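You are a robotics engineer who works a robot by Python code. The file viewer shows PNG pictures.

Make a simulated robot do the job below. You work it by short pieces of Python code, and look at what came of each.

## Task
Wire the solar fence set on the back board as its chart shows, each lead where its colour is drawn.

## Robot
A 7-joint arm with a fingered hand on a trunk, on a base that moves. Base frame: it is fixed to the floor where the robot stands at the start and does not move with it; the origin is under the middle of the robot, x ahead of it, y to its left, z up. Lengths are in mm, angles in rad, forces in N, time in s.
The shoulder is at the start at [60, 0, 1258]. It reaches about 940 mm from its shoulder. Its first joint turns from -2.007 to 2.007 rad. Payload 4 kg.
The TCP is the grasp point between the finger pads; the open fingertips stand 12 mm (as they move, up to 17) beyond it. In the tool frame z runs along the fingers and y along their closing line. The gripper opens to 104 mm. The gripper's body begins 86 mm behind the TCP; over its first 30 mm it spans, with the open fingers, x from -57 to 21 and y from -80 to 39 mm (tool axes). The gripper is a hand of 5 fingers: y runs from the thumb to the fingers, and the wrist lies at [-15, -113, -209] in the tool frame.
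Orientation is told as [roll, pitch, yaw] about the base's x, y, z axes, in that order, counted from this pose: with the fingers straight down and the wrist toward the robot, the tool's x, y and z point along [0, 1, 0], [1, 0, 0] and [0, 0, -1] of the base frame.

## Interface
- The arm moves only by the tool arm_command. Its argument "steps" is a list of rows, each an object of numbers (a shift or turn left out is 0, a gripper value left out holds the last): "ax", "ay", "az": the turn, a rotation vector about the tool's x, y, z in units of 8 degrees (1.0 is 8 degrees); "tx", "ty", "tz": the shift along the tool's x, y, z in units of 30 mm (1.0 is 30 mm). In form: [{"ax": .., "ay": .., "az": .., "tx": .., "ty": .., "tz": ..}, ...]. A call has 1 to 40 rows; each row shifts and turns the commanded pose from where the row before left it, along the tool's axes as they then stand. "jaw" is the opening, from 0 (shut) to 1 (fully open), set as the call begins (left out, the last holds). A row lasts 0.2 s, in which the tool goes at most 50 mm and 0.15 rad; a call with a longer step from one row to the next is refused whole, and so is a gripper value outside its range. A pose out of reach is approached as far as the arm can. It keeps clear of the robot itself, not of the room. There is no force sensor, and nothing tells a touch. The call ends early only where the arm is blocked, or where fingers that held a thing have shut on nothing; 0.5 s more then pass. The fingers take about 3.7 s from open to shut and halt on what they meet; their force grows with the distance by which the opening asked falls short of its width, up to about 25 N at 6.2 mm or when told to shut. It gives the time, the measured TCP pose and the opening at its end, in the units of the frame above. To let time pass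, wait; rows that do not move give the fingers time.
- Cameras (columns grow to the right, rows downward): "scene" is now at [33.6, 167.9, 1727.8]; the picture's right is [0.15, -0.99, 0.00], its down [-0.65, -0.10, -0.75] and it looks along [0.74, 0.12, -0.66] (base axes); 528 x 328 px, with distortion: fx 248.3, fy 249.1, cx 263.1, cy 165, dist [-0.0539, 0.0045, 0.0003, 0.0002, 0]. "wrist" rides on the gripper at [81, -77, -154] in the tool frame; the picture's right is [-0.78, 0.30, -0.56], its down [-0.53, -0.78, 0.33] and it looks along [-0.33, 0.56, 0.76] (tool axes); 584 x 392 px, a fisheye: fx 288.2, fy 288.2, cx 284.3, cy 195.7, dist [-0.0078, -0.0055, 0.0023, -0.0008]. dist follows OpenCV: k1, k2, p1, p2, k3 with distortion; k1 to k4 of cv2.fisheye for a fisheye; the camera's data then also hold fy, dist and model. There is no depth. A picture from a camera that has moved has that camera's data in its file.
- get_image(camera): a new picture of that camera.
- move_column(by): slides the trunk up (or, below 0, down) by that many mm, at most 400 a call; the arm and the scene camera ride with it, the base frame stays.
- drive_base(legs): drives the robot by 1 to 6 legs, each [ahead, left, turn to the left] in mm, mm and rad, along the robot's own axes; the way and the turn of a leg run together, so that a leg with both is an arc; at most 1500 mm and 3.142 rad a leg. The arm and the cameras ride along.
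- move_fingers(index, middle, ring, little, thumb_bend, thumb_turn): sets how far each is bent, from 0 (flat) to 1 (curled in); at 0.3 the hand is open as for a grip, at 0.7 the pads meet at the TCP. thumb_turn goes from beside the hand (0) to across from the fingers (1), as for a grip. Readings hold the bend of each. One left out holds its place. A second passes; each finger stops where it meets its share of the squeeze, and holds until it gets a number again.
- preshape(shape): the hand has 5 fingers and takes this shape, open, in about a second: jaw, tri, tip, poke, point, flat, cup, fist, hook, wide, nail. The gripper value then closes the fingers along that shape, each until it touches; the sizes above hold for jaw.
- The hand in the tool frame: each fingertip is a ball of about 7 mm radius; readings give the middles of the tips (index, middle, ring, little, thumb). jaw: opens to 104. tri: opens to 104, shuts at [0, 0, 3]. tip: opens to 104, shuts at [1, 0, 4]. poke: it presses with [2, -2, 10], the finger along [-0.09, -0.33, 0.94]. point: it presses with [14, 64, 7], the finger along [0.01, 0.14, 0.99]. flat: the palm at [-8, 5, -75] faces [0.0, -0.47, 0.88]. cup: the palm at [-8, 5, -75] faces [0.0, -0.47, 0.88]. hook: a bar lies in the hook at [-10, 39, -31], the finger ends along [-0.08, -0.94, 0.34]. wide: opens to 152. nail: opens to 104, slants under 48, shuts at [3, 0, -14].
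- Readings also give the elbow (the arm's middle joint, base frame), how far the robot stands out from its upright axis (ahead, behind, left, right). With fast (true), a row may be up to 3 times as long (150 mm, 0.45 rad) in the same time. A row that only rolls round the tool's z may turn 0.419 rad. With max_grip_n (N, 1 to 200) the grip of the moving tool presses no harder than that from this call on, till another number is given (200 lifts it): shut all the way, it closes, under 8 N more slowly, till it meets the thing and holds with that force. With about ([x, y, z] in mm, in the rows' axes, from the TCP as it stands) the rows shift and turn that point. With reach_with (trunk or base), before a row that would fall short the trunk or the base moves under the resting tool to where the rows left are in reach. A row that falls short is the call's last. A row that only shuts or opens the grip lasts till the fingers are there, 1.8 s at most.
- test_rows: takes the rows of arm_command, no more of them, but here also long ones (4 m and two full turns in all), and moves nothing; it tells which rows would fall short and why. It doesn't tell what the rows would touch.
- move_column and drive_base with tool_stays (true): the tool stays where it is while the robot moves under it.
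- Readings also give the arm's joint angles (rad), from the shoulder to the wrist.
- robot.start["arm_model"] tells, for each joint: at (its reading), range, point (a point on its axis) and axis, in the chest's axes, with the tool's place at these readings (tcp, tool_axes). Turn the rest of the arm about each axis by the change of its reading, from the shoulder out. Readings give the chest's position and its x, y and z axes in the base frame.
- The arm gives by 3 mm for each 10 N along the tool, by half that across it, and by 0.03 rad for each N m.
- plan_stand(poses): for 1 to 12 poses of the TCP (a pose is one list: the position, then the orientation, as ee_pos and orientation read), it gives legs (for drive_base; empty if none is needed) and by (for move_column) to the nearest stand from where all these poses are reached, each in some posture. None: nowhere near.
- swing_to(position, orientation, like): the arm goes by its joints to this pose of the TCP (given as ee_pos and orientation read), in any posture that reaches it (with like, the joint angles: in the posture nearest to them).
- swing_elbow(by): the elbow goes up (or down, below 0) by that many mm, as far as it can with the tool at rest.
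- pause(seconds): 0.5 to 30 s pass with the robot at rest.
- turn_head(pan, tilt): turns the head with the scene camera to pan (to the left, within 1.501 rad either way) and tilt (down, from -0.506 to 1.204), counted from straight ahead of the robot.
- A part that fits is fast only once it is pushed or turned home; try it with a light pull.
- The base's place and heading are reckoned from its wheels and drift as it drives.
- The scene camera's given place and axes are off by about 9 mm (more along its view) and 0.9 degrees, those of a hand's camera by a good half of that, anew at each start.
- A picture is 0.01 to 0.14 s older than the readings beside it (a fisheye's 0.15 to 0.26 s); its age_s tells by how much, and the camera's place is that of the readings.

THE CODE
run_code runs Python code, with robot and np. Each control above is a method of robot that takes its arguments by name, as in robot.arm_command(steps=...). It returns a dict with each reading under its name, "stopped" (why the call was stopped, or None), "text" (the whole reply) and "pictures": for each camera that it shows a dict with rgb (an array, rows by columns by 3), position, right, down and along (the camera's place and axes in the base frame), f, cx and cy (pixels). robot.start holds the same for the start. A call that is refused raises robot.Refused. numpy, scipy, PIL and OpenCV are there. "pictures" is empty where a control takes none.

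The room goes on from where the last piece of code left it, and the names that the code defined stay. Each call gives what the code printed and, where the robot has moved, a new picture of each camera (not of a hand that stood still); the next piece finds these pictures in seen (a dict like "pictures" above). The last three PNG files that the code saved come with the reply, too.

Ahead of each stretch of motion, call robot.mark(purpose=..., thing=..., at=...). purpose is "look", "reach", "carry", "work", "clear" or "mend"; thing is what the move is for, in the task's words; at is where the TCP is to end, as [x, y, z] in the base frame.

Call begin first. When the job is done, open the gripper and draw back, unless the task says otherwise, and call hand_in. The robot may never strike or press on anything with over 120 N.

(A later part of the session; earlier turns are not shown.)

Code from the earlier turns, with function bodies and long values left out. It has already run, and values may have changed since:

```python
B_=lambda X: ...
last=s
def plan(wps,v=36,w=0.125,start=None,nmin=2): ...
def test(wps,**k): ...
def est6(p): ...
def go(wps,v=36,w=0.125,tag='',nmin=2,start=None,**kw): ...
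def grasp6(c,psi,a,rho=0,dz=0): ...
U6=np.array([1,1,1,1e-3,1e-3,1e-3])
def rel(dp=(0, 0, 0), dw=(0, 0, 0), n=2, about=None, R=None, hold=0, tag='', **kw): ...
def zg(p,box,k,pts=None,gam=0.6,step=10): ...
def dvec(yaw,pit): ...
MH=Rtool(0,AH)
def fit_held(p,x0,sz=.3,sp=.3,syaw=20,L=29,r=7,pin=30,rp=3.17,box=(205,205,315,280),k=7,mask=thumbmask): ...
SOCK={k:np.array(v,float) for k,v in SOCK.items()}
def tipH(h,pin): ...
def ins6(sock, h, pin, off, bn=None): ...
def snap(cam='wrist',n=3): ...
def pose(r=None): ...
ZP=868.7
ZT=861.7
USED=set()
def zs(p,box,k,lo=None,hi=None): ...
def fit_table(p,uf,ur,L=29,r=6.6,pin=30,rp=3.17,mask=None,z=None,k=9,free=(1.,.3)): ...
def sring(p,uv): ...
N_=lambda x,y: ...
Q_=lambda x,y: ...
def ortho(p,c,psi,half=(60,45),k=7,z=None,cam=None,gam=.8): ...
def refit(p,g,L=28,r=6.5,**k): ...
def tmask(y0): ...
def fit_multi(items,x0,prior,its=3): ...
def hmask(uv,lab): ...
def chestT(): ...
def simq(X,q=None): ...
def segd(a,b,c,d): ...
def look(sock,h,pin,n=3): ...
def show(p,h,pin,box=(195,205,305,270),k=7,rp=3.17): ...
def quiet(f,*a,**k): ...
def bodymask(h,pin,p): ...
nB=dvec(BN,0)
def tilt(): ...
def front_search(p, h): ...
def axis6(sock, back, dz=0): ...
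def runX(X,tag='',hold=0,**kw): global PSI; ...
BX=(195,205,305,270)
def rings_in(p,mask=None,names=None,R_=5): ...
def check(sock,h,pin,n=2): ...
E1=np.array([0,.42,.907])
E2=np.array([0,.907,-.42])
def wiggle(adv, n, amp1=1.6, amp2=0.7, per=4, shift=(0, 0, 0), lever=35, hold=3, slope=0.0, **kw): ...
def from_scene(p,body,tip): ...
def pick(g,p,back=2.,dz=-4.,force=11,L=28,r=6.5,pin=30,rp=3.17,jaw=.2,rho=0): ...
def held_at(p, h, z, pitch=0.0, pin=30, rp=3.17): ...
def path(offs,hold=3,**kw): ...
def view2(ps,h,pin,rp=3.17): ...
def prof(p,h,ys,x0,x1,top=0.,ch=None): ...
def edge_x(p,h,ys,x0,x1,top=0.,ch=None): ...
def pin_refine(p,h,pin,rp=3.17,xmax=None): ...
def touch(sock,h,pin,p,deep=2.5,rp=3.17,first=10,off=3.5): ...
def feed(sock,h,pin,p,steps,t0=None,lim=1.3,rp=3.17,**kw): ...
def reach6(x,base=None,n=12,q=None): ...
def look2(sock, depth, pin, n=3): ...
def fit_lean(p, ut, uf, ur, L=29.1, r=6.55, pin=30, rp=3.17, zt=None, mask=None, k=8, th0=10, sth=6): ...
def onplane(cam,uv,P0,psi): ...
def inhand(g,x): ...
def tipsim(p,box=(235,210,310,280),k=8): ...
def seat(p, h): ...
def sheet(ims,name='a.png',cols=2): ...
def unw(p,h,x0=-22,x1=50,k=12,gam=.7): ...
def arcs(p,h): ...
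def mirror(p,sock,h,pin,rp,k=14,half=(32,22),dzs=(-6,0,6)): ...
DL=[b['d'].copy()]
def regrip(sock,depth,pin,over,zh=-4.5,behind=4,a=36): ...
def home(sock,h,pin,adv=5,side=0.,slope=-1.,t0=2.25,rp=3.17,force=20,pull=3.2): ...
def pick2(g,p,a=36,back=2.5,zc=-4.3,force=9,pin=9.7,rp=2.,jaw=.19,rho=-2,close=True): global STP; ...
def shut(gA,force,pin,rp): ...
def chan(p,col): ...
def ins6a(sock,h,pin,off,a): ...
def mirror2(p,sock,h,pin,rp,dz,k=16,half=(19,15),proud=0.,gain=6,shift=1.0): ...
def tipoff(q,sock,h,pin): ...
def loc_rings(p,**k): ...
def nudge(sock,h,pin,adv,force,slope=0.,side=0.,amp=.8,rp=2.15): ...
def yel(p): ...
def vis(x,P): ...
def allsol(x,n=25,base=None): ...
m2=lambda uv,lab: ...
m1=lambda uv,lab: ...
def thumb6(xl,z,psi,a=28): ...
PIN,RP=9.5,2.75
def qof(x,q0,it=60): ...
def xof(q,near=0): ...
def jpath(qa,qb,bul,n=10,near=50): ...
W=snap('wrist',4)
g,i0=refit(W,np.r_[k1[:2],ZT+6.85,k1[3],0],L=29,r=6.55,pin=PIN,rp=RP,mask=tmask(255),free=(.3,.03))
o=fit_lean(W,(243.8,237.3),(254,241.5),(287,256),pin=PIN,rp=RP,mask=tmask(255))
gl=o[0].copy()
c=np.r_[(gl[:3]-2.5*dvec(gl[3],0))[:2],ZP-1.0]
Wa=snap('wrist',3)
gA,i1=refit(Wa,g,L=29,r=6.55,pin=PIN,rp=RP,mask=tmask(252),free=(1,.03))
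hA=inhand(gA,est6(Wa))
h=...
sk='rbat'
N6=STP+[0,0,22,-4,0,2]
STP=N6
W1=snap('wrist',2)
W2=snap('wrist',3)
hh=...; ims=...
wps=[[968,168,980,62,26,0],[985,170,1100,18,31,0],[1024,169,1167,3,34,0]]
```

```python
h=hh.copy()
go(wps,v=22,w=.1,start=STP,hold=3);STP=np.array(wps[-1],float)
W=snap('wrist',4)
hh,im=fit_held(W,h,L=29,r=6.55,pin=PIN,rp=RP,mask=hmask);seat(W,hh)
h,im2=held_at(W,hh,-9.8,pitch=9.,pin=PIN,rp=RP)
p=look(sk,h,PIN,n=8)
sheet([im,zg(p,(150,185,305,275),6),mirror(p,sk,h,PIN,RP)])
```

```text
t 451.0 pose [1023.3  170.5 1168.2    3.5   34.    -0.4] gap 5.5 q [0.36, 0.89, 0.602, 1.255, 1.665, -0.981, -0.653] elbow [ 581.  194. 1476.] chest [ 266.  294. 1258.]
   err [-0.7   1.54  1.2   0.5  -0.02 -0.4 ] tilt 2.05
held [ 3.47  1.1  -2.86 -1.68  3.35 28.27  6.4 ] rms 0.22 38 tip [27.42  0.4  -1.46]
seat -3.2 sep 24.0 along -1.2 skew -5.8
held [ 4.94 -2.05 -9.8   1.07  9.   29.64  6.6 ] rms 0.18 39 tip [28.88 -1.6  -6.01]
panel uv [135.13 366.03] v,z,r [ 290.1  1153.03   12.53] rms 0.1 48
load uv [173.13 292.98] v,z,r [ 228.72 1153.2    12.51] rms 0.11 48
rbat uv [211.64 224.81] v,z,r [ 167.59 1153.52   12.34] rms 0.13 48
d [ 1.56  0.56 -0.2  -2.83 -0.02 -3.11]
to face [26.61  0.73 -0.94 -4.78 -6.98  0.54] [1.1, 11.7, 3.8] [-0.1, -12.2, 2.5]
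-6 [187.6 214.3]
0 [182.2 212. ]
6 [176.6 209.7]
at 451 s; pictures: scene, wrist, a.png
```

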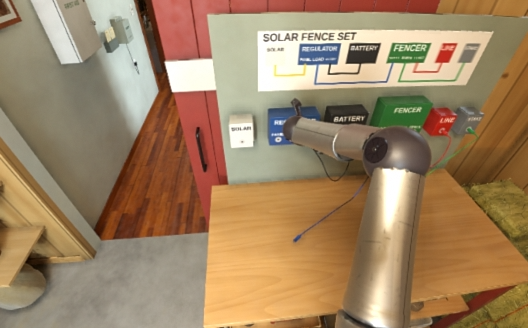

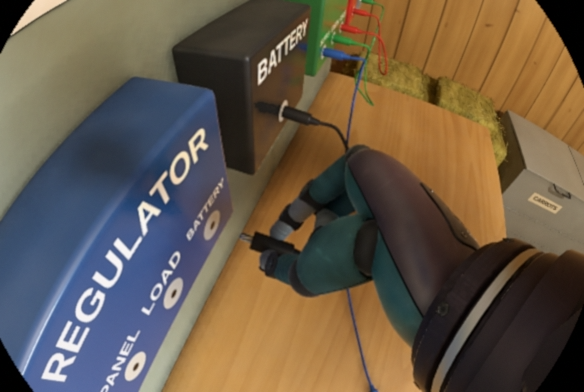

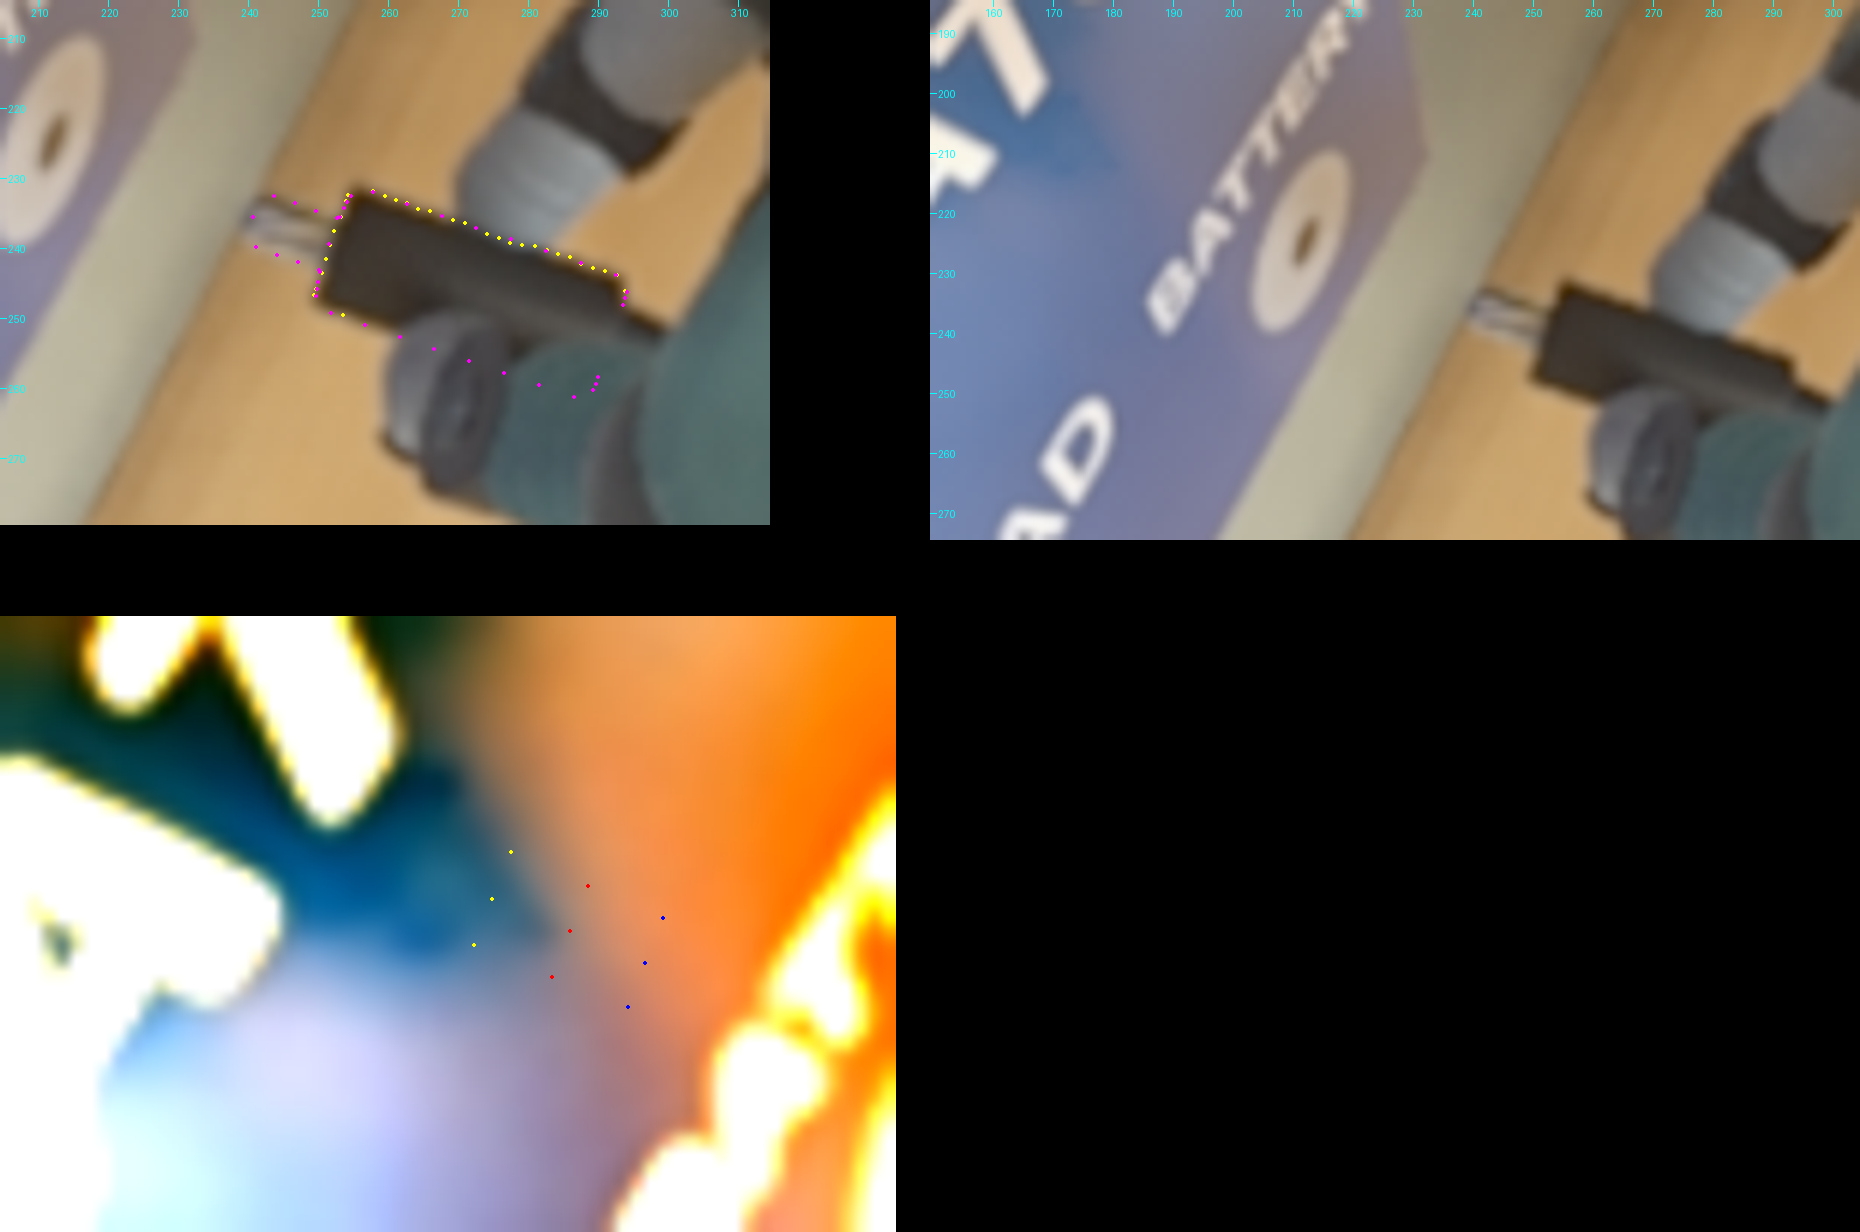

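```python
robot.mark(purpose='work',thing='black plug into regulator BATTERY socket',at=B_(ins6(SOCK[sk],h,PIN,-PIN)[:3]).round().tolist())
quiet(go,[ins6a(sk,h,PIN,11,32),ins6a(sk,h,PIN,3.5,31)],v=8,w=.05,start=est6(p),hold=3)
a=check(sk,h,PIN,4);T=tipoff(a,sk,h,PIN);print(a['d']/U6)
view2([a],h,PIN,RP)
```

```text
t 452.7 to face [ 3.43  0.01  1.85 -0.04 -4.06 -0.6 ] slip 0.0 dy,dyaw [ 0.06 -0.03] depth -3.43 tilt 2.25 5.5 [1.1, 11.7, 3.8] [-0.1, -12.2, 2.5]
      in-picture offset 0.9
   tip vs socket [-2.76  0.08  0.11] across 0.03 along ray 0.14
[ 2.486  0.297  0.622  2.733  1.129 -0.225]
at 453 s; pictures: scene, wrist, a.png
```

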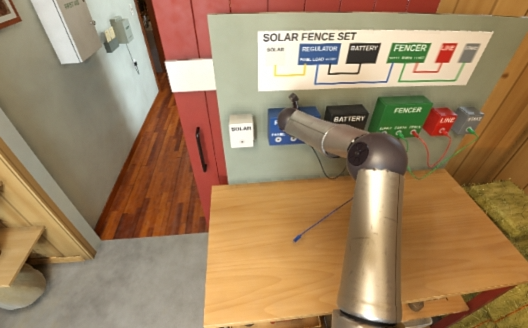

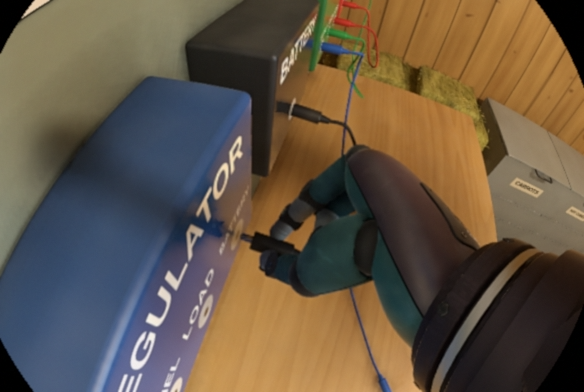

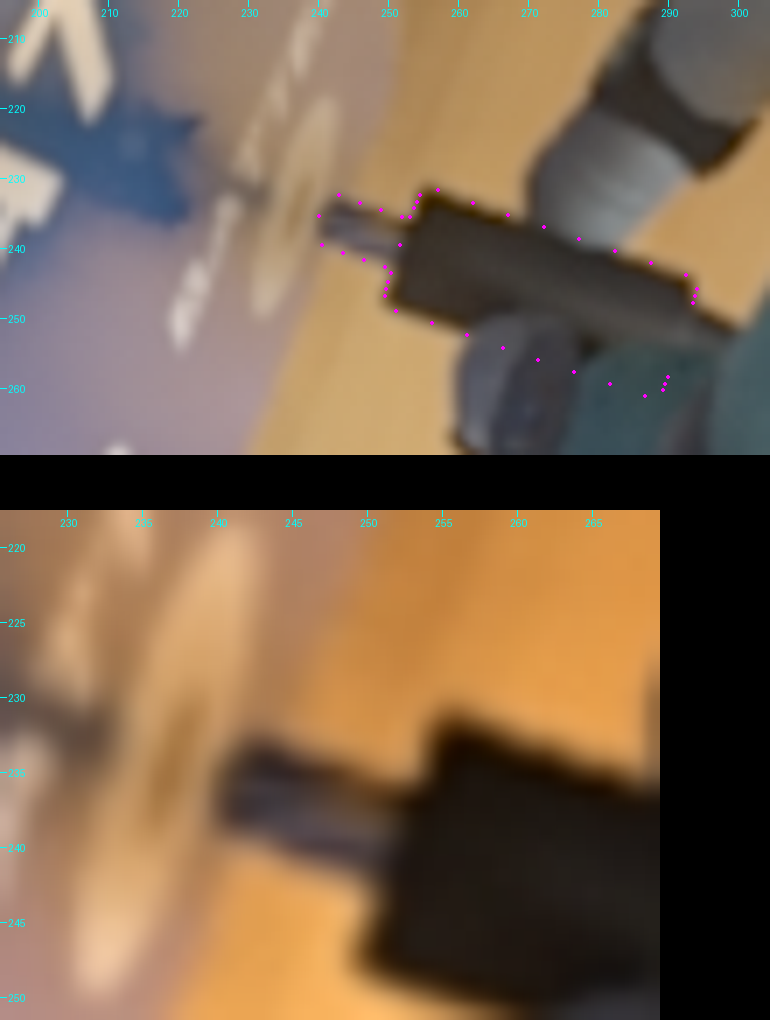

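```python
sh=np.r_[-0.3*E2-.4*E1,0,0,0]
quiet(go,[ins6a(sk,h,PIN,2,31)+sh,ins6a(sk,h,PIN,-2.6,30)+sh],v=2.5,w=.05,start=est6(a),hold=3)
b=check(sk,h,PIN,4);T=tipoff(b,sk,h,PIN);seat(b,b['h'])
view2([a,b],h,PIN,RP)
```

```text
t 454.6 to face [-2.07  1.52  1.71 -0.11 -3.12 -0.07] slip -1.08 dy,dyaw [-0.12  4.13] depth 0.99 tilt 1.91 7.7 [2.1, 10.6, 4.3] [-0.9, -10.8, 2.6]
      in-picture offset -0.86
   tip vs socket [ 2.6  -1.47 -0.19] across -1.25 along ray -0.79
seat -3.0 sep 21.7 along -0.0 skew -4.0
at 455 s; pictures: scene, wrist, a.png
```

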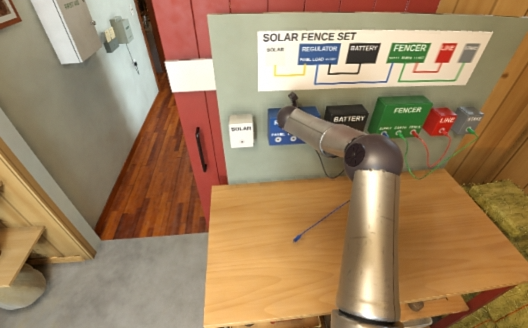

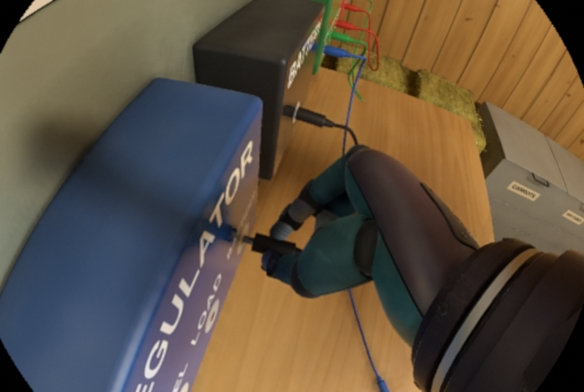

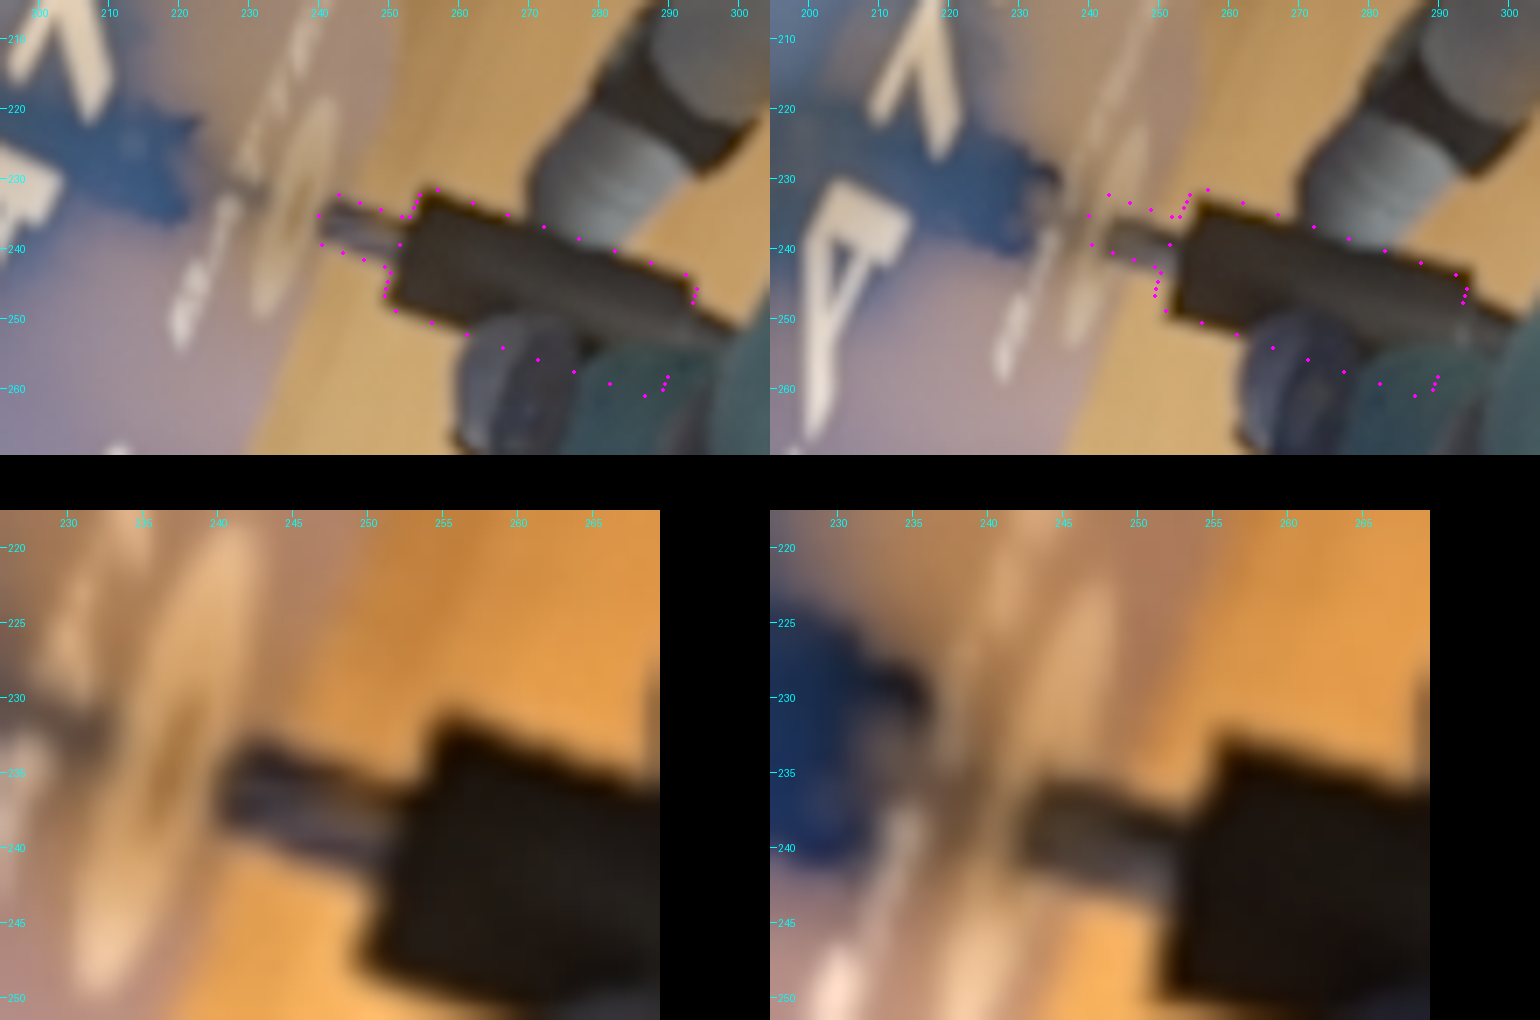

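```python
quiet(rel,nB*.3+1.5*E2,[0,2.0,0],n=2,about=MH.T@tipH(h,PIN))
c1=nudge(sk,h,PIN,3.0,12,slope=-.6,side=.3,rp=RP);tipoff(c1,sk,h,PIN)
view2([b,c1],h,PIN,RP)
```

```text
t 456.7 to face [-4.11  0.3   2.37 -0.1  -1.1   0.33] slip -1.05 dy,dyaw [-0.45 -0.6 ] depth 3.06 tilt 1.47 8.3 [1.3, 10.8, 3.8] [-0.2, -11.0, 3.4]
      in-picture offset 0.33
seat -2.4 sep 21.9 along -0.2 skew -3.5
   tip vs socket [ 4.31 -0.31 -1.82] across 0.48 along ray -1.79
at 457 s; pictures: scene, wrist, a.png
```

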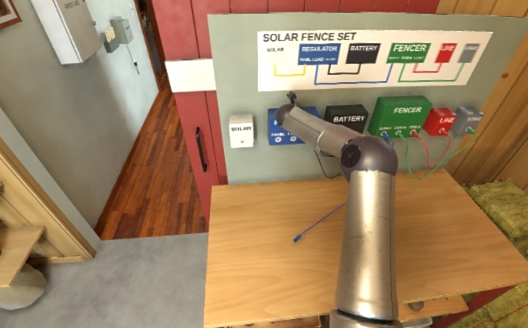

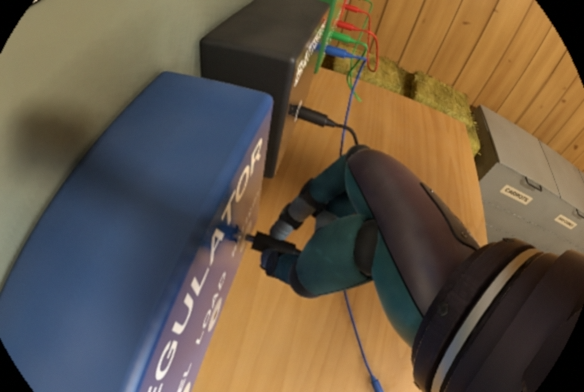

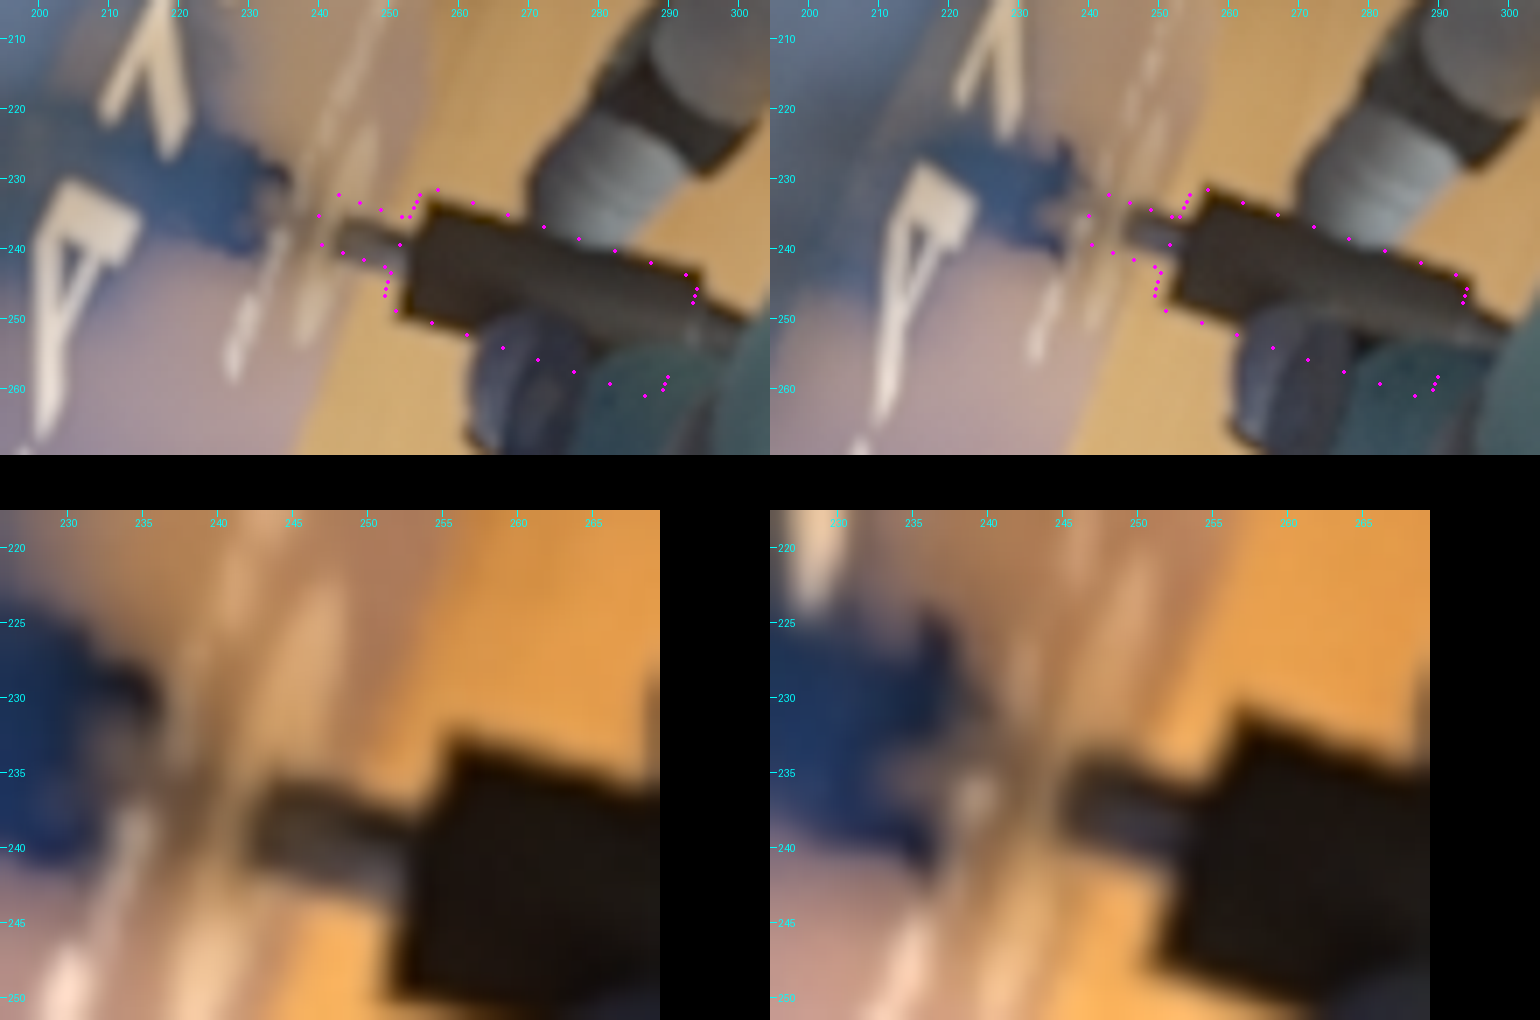

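```python
c2=nudge(sk,h,PIN,5.0,15,slope=.3,side=.2,amp=1.0,rp=RP);tipoff(c2,sk,h,PIN)
view2([c1,c2],h,PIN,RP)
```

```text
t 458.3 to face [-6.35  1.28  1.62  0.21 -0.85  0.02] slip -3.02 dy,dyaw [-0.62  5.48] depth 3.33 tilt 0.56 7.2 [2.4, 10.6, 4.1] [-1.8, -10.2, 2.6]
      in-picture offset -1.15
seat -3.1 sep 21.3 along 1.6 skew -5.5
   tip vs socket [ 6.5  -1.39 -1.21] across -0.75 along ray -1.68
at 458 s; pictures: scene, wrist, a.png
```

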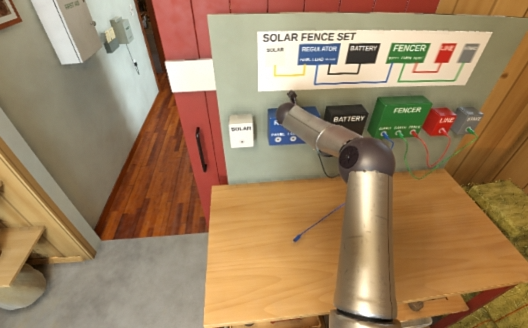

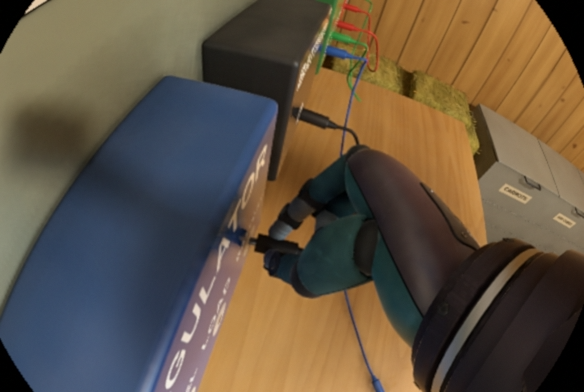

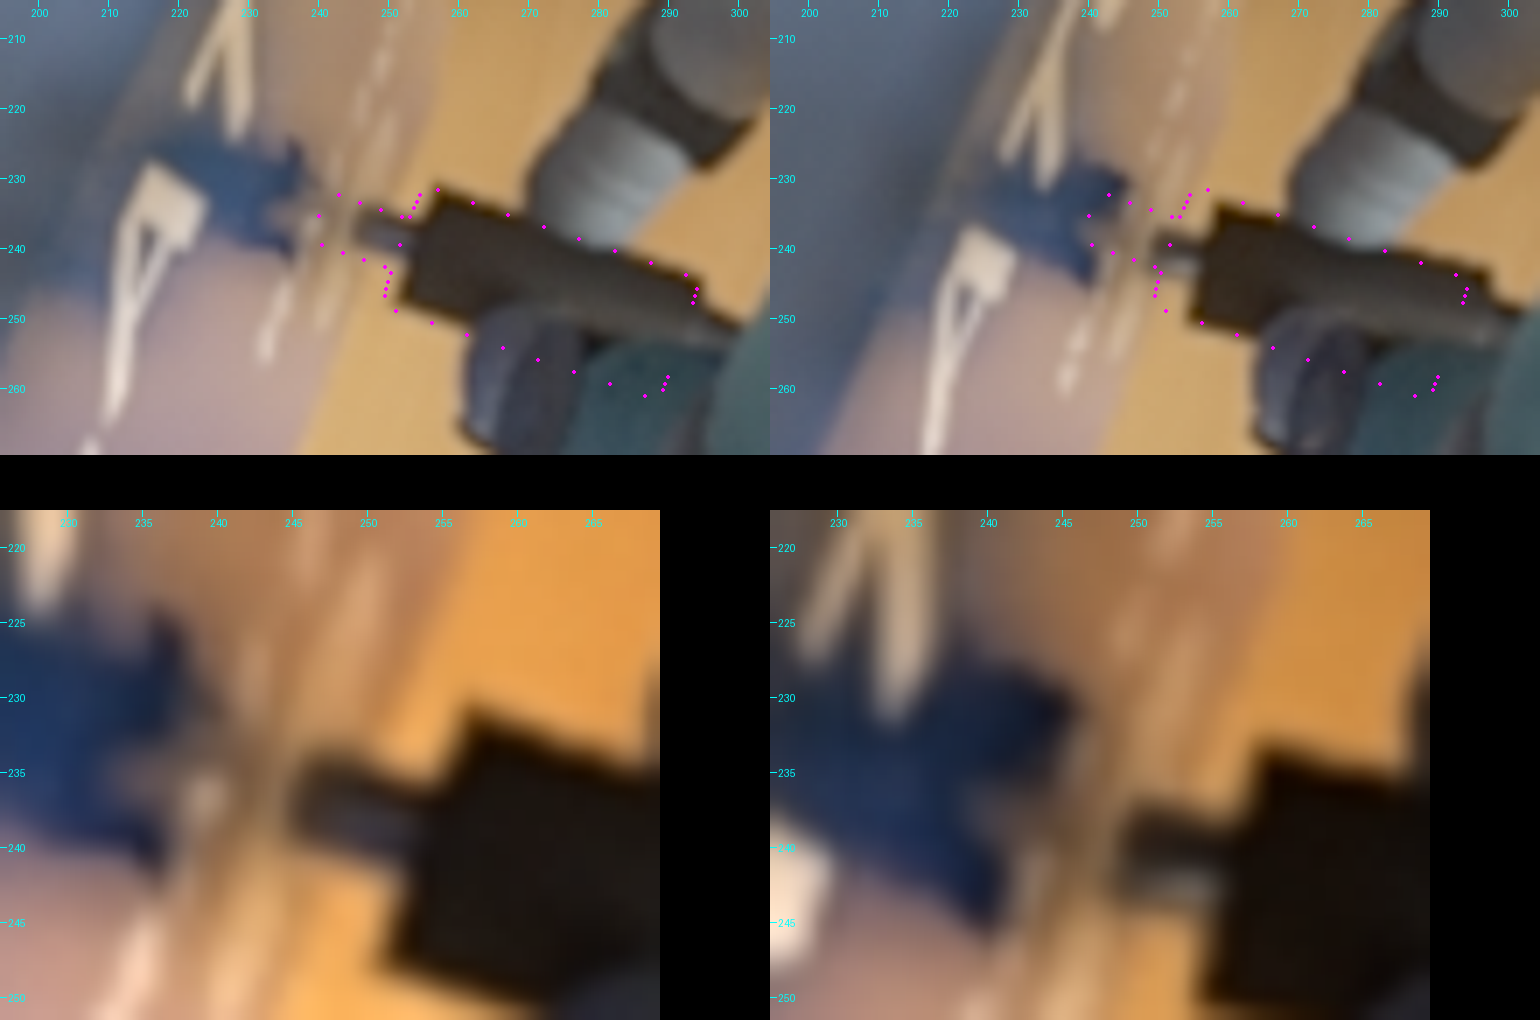

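```python
c3=nudge(sk,h,PIN,3.0,16,slope=.3,side=2.0,amp=1.0,rp=RP);tipoff(c3,sk,h,PIN)
view2([c2,c3],h,PIN,RP)
```

```text
t 459.6 to face [-11.09  -0.42   1.03   0.37  -0.94   0.32] slip -2.09 dy,dyaw [-0.65 -0.27] depth 9.0 tilt 0.69 7.5 [2.4, 10.6, 4.1] [0.0, -10.1, 3.4]
      in-picture offset 0.24
seat -3.0 sep 20.9 along 1.5 skew -6.0
   tip vs socket [11.24  0.18 -0.56] across 0.4 along ray -0.43
at 460 s; pictures: scene, wrist, a.png
```

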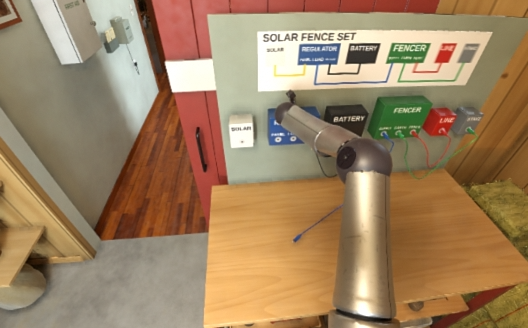

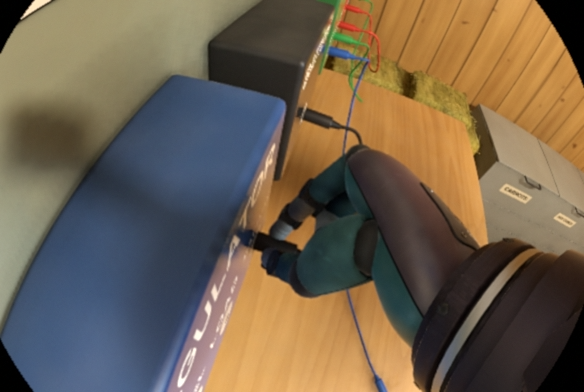

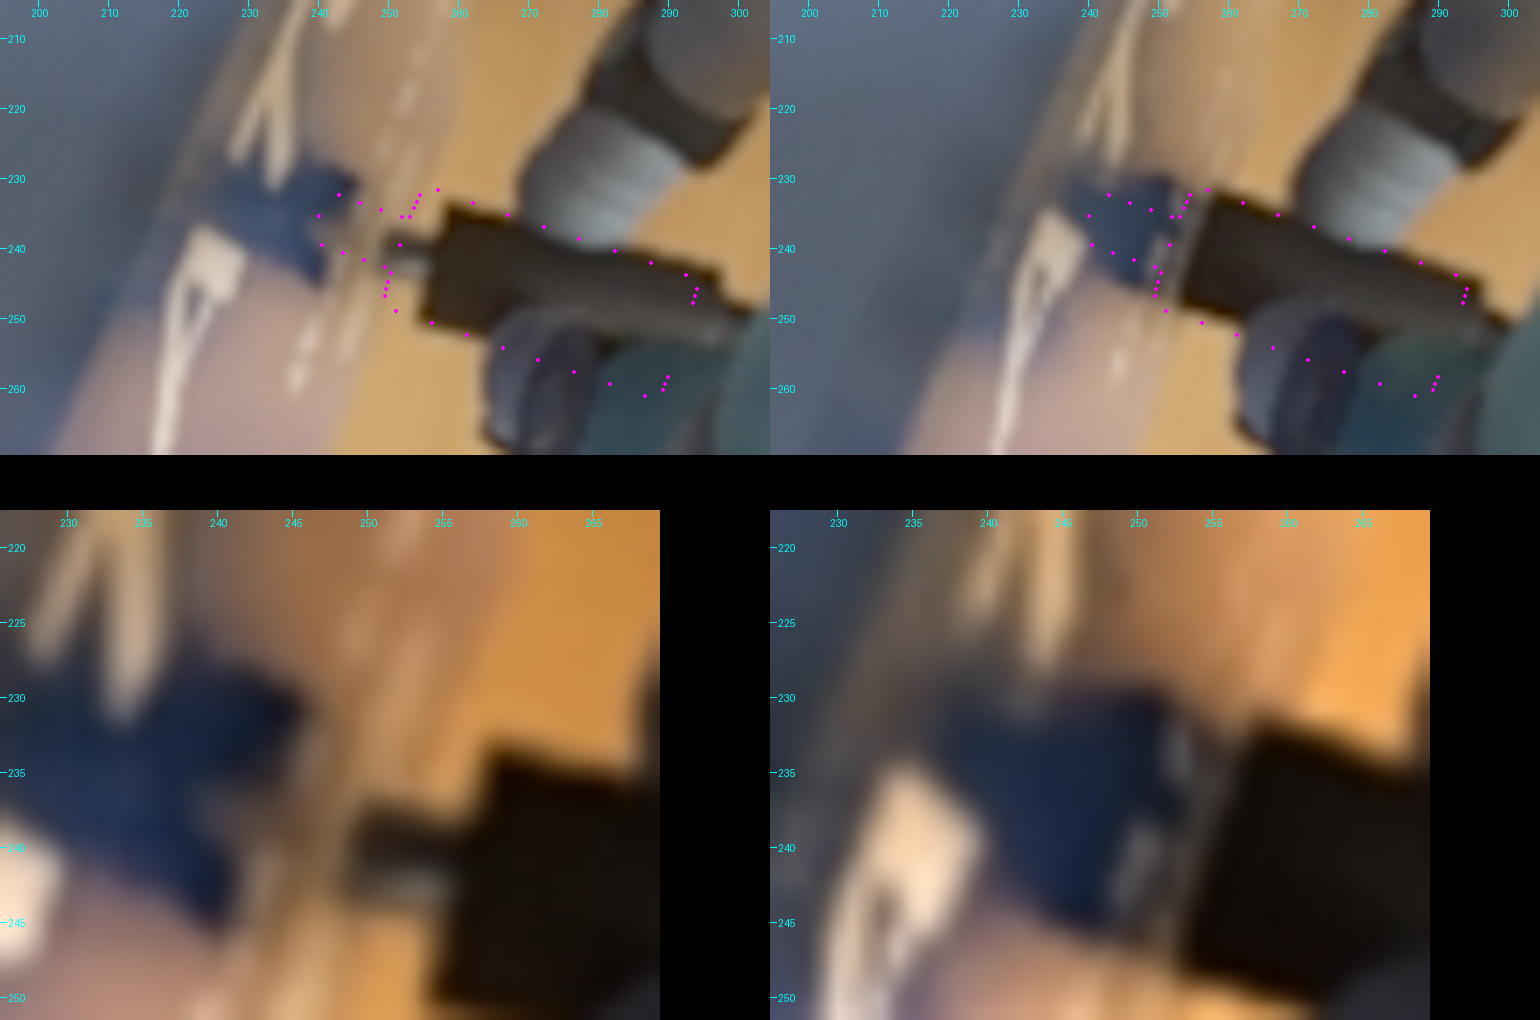

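```python
wiggle(4.2,4,amp1=.8,amp2=.4,shift=[0,.7,0],slope=-.3,hold=2,max_grip_n=19);a=check(sk,h,PIN,3)
b=None
if 2.22-tilt()>2.0:
    back=(2.22-tilt())*3.2+4.0;print(back)
    quiet(rel,-nB*back+[0,-1.8,1.0],n=3,hold=3);b=check(sk,h,PIN,3)
bx=(235,215,290,260);ps=[p for p in (a,b) if p is not None]
sheet([show(p,h,PIN,box=BX,rp=RP) for p in ps]+[zs(p,bx,14) for p in ps])
```

```text
t 461.1 to face [-12.19  -0.31   0.09   0.19  -0.78   0.22] slip 5.3 dy,dyaw [-0.25 -1.99] depth 17.49 tilt -0.25 6.7 [0.9, 10.4, 4.3] [-1.4, -10.2, 3.0]
      in-picture offset 0.1
11.89987606965284
t 462.5 to face [-7.46 -1.26  1.25 -0.31 -0.96  0.06] slip 0.42 dy,dyaw [-0.18 -4.38] depth 7.88 tilt 2.61 6.2 [1.7, 9.8, 3.6] [3.2, -10.1, 2.7]
      in-picture offset 1.65
at 463 s; pictures: scene, wrist, a.png
```

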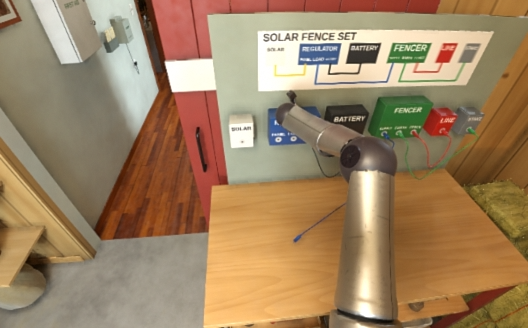

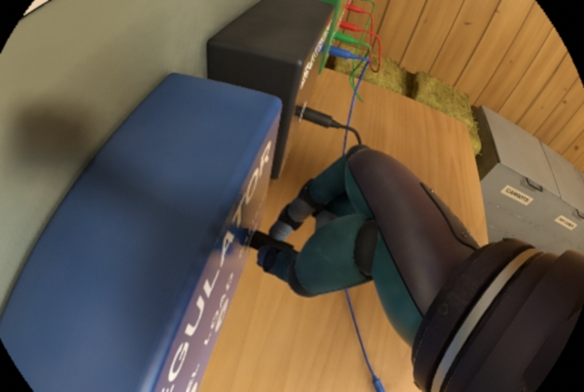

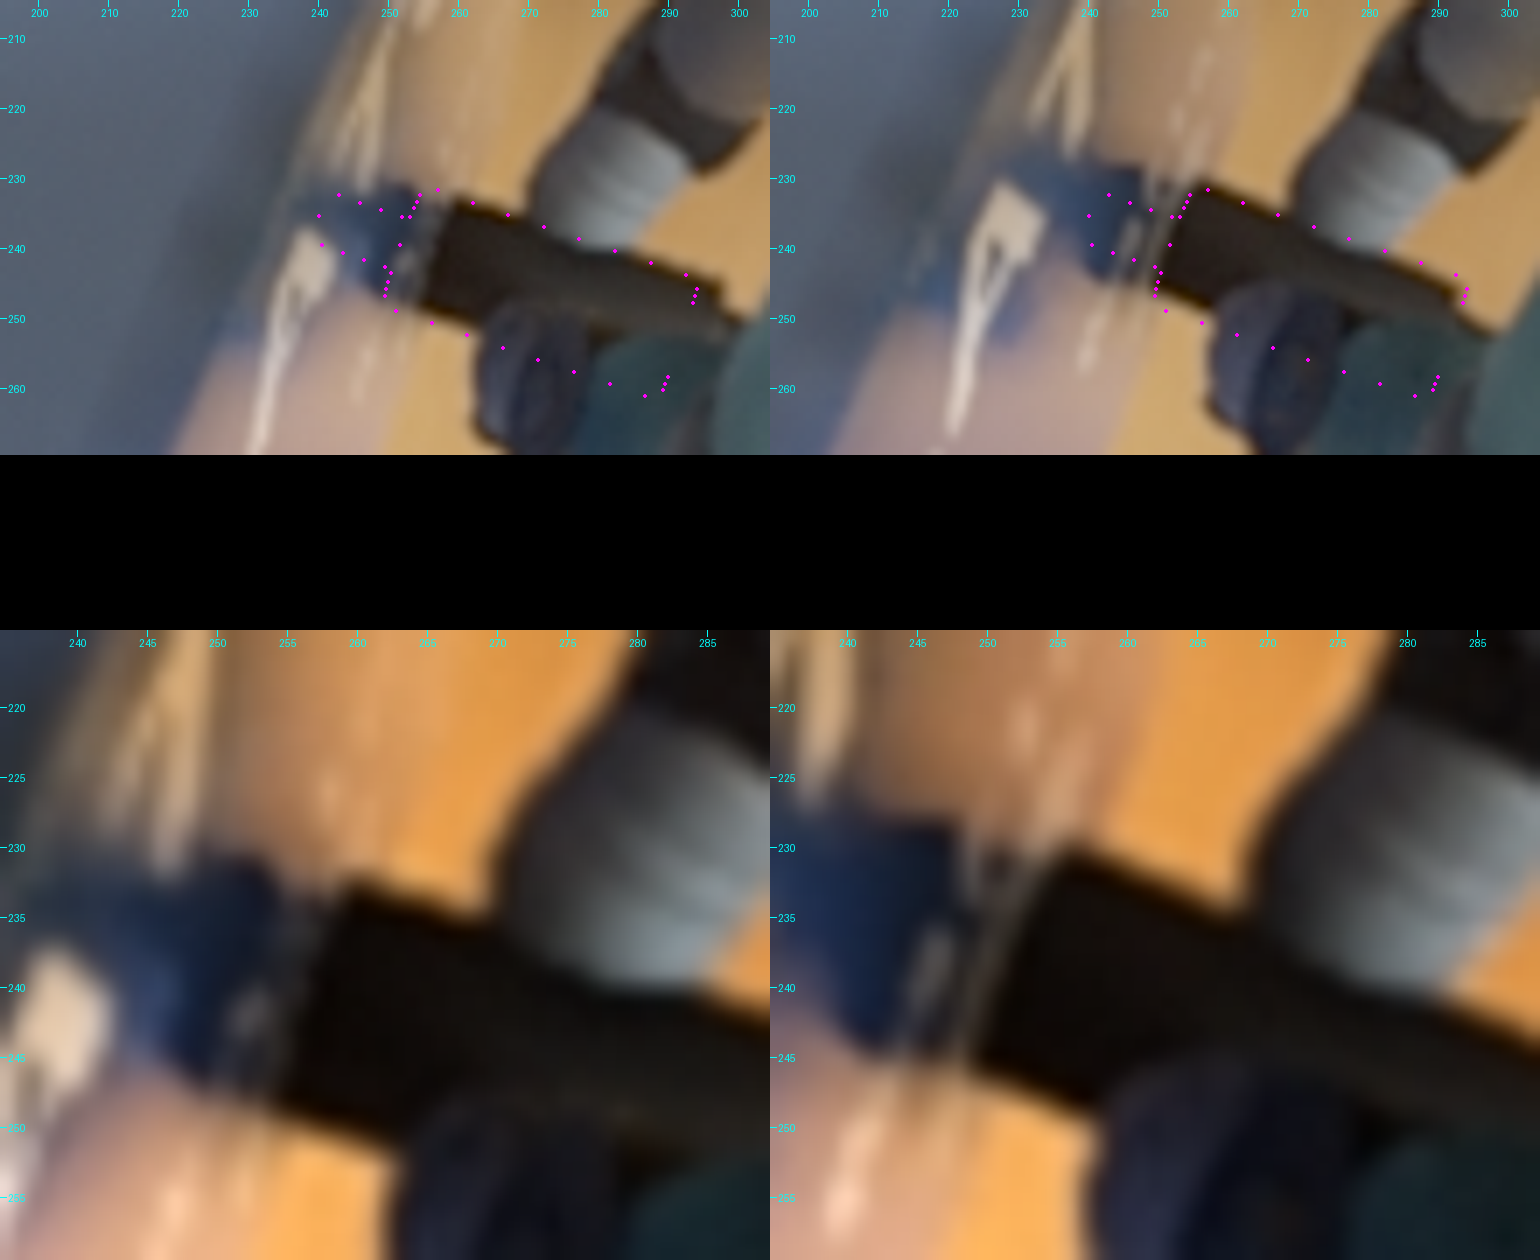

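```python
S=snap('scene',4)
sheet([zg(S,(280,222,320,252),20,gam=.8)])
COL='b'
gb,ib=fit_table(W2,(65,359),(100,360),L=29,r=6.55,pin=9.7,rp=2.0,free=(.3,.03))
b1=from_scene(S,(296,238.3),(292.5,241.3));print('b1',b1)
sheet([zg(S,(280,222,320,252),20,gam=.8),ib])
for a_ in (28,34):
    print('a',a_);allsol(grasp6(gb[:3],gb[3],a_,rho=-2),n=12)
c0=est6(b)
hov=grasp6(gb[:3]+9*dvec(gb[3]+90,0)-0*dvec(gb[3],0),gb[3],30,dz=34)
xa=c0+[-70,10,42,0,0,0];xb=hov+[10,0,90,-12,0,0]
qa,e=qof(xa,last['joint angles']);qb,e2=qof(xb,[.66,1.3,.58,1.1,.3,.4,-1.05]);print(qa,e,qb,e2)
JP_=jpath(qa,qb,[0.0,-.1,0,.25,0,0,0])
for x in JP_: print(x.round())
wps=[c0+[-14,0,30,0,0,0]]+JP_+[hov]
t=test(wps,start=c0);print(simq(plan(wps,start=c0)))
```

```text
plug [819.59 244.07 129.61  25.93   6.55] from [819.6 243.1 129.5] rms 0.54 61
b1 [816.396 245.601 868.7   125.543   0.   ]
a 28
   [ 0.12  1.39 -0.46  1.28 -1.63 -1.26  1.28] margin 0.75 elbow [ 666.  248. 1322.]
   [ 0.84  1.47  0.7   1.28  0.12  0.72 -1.28] margin 1.12 elbow [ 557.   30. 1292.]
   [ 1.09  1.88  1.33  1.28  2.18 -0.93  2.46] margin 0.55 elbow [ 478.   -7. 1151.]
a 34
   [ 0.16  1.44 -0.46  1.18 -1.67 -1.35  1.38] margin 0.66 elbow [ 667.  235. 1303.]
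   [ 0.8   1.51  0.66  1.18  0.19  0.86 -1.27] margin 1.14 elbow [ 566.   37. 1280.]
[ 0.354  0.815  0.662  1.236  1.808 -1.181 -0.772] 7.5414826761435145e-06 [ 0.888  1.132  0.687  1.517  0.322  0.662 -1.107] 9.803173485542325e-06
[ 989.  183. 1208.   -1.   28.   -0.]
[ 996.  183. 1187.   11.   28.   -4.]
[ 998.  192. 1164.   24.   28.   -7.]
[ 994.  207. 1139.   37.   26.   -8.]
[ 983.  226. 1115.   50.   25.   -8.]
[ 966.  244. 1092.   63.   25.   -7.]
[ 943.  259. 1070.   75.   25.   -6.]
[ 917.  268. 1051.   87.   26.   -4.]
[ 887.  268. 1032.   98.   27.   -3.]
[ 856.  258. 1014.  108.   28.   -1.]
[824. 237. 996. 118.  30.  -0.]
24 rows: every row is in reach
fingertips at the last pose, as now bent (base frame): [[540.0, 663.0, 901.0], [574.0, 639.0, 950.0], [591.0, 632.0, 948.0], [603.0, 627.0, 946.0], [534.0, 644.0, 903.0]]
(array([ 0.732,  1.315,  0.494,  1.316,  0.418,  0.816, -1.386]), array([ 324.012,  289.208, 1257.846]), array([ 575.517,   62.304, 1345.936]), array([ 801.862,   73.785, 1079.193]))
at 463 s; pictures: scene, wrist, a.png
```

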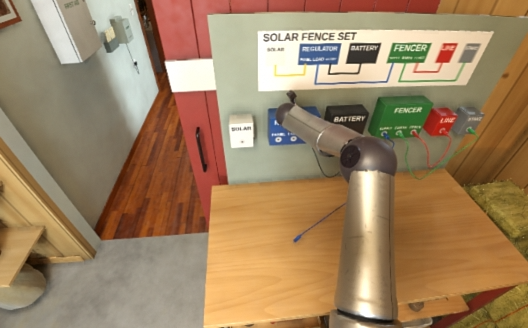

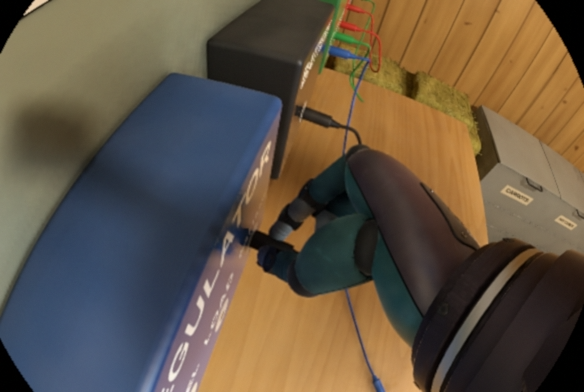

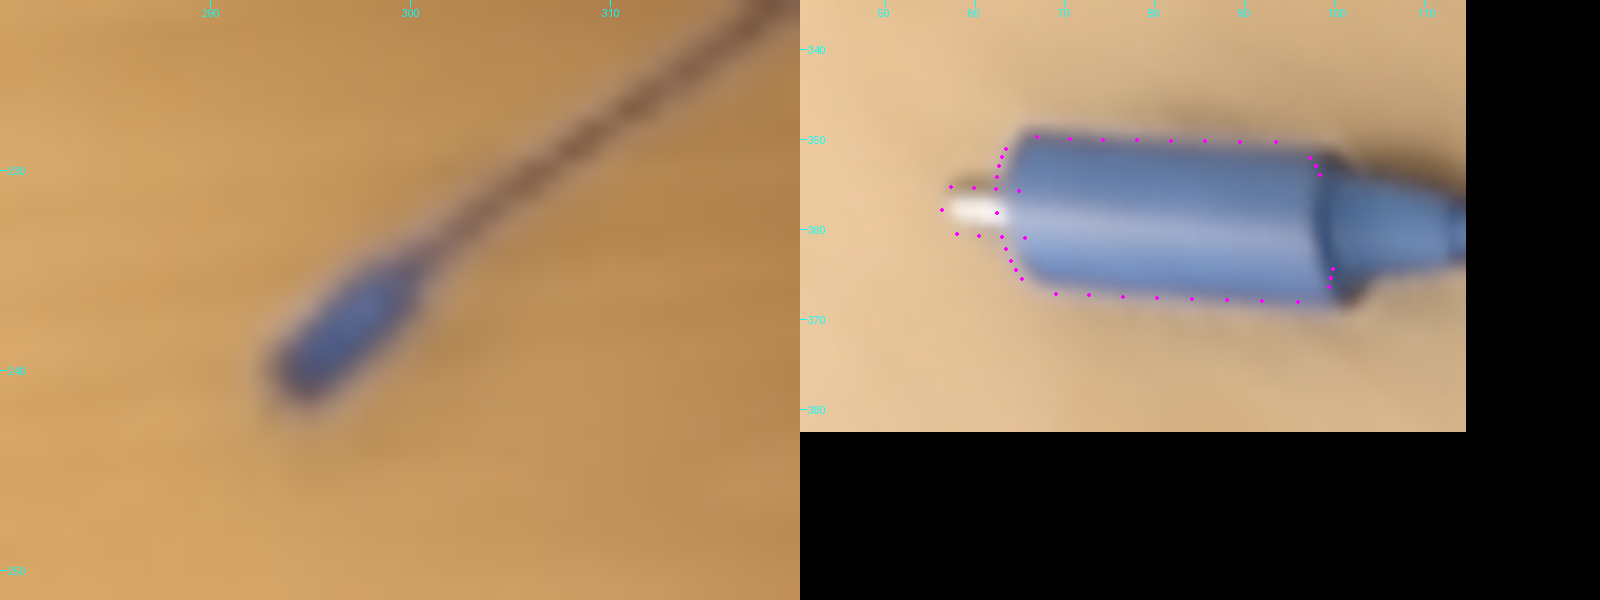

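```python
gb=np.r_[819,243.5,ZT+6.85,127,0]
hov=grasp6(gb[:3]+9*dvec(gb[3]+90,0),gb[3],32,dz=36)
xa=c0+[-80,14,42,2,0,0];xb=hov+[6,0,90,-12,0,0]
qa,e=qof(xa,last['joint angles']);qb,e2=qof(xb,[.66,1.3,.58,1.1,.3,.4,-1.05])
JP_=jpath(qa,qb,[0.04,-.2,0,.38,0,0,0])
for x in JP_[::2]: print(x.round())
wps=[c0+[-14,0,30,0,0,0]]+JP_+[hov]
t=test(wps,start=c0)
if 'would fall short' not in t['text']:
    robot.mark(purpose='clear',thing='black plug in regulator BATTERY',at=B_(xa[:3]).round().tolist())
    quiet(rel,nB*1.2+[0,-.8,0],n=1,hold=3,jaw=.23);USED.add('rbat');bRbat=b
    q=snap('wrist',3);q['d']=DL[0].copy();print(last['fingertips'][::4],tilt(),est6(q))
    robot.mark(purpose='reach',thing='blue lead, loose plug',at=B_(grasp6(gb[:3],gb[3],32)[:3]).round().tolist())
    if last['finger_gap']>18:
        go(wps,v=30,start=est6(q),hold=3,jaw=.2)
    W=snap('wrist',4);S=snap('scene',2)
    PIN,RP=9.7,2.0;COL='b'
    g,i0=refit(W,gb,L=29,r=6.55,pin=PIN,rp=RP,mask=tmask(255),free=(.3,.03))
    sheet([zg(q,(200,200,310,280),7),i0,zg(W,(180,170,400,330),4)])
```

```text
[ 979.  187. 1208.    1.   28.   -0.]
[ 959.  192. 1166.   26.   25.   -7.]
[ 927.  223. 1116.   52.   22.   -7.]
[ 887.  259. 1073.   76.   23.   -2.]
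[ 850.  270. 1039.   97.   28.   -0.]
[819. 236. 997. 115.  32.  -0.]
24 rows: every row is in reach
fingertips at the last pose, as now bent (base frame): [[540.0, 662.0, 903.0], [574.0, 636.0, 951.0], [591.0, 628.0, 948.0], [603.0, 623.0, 946.0], [533.0, 644.0, 905.0]]
[[0.0, 19.8, 3.9], [0.5, -20.4, 3.1]] 2.248153228549691 [1059.497  172.472 1165.643   -1.314   27.894   -0.075]
t 469.8 pose [812.  235.8 905.6 126.8  31.7   0.2] gap 20.0 q [0.759, 1.321, 0.513, 1.333, 0.417, 0.798, -1.353] elbow [ 568.   59. 1346.] chest [ 266.  295. 1258.]
   err [-1.48 -0.53 -1.82 -0.2  -0.26  0.23] tilt 1.74
plug [817.98 242.22 128.91  29.15   6.55] from [819.  243.5 127. ] rms 0.34 36
at 470 s; pictures: scene, wrist, a.png
```

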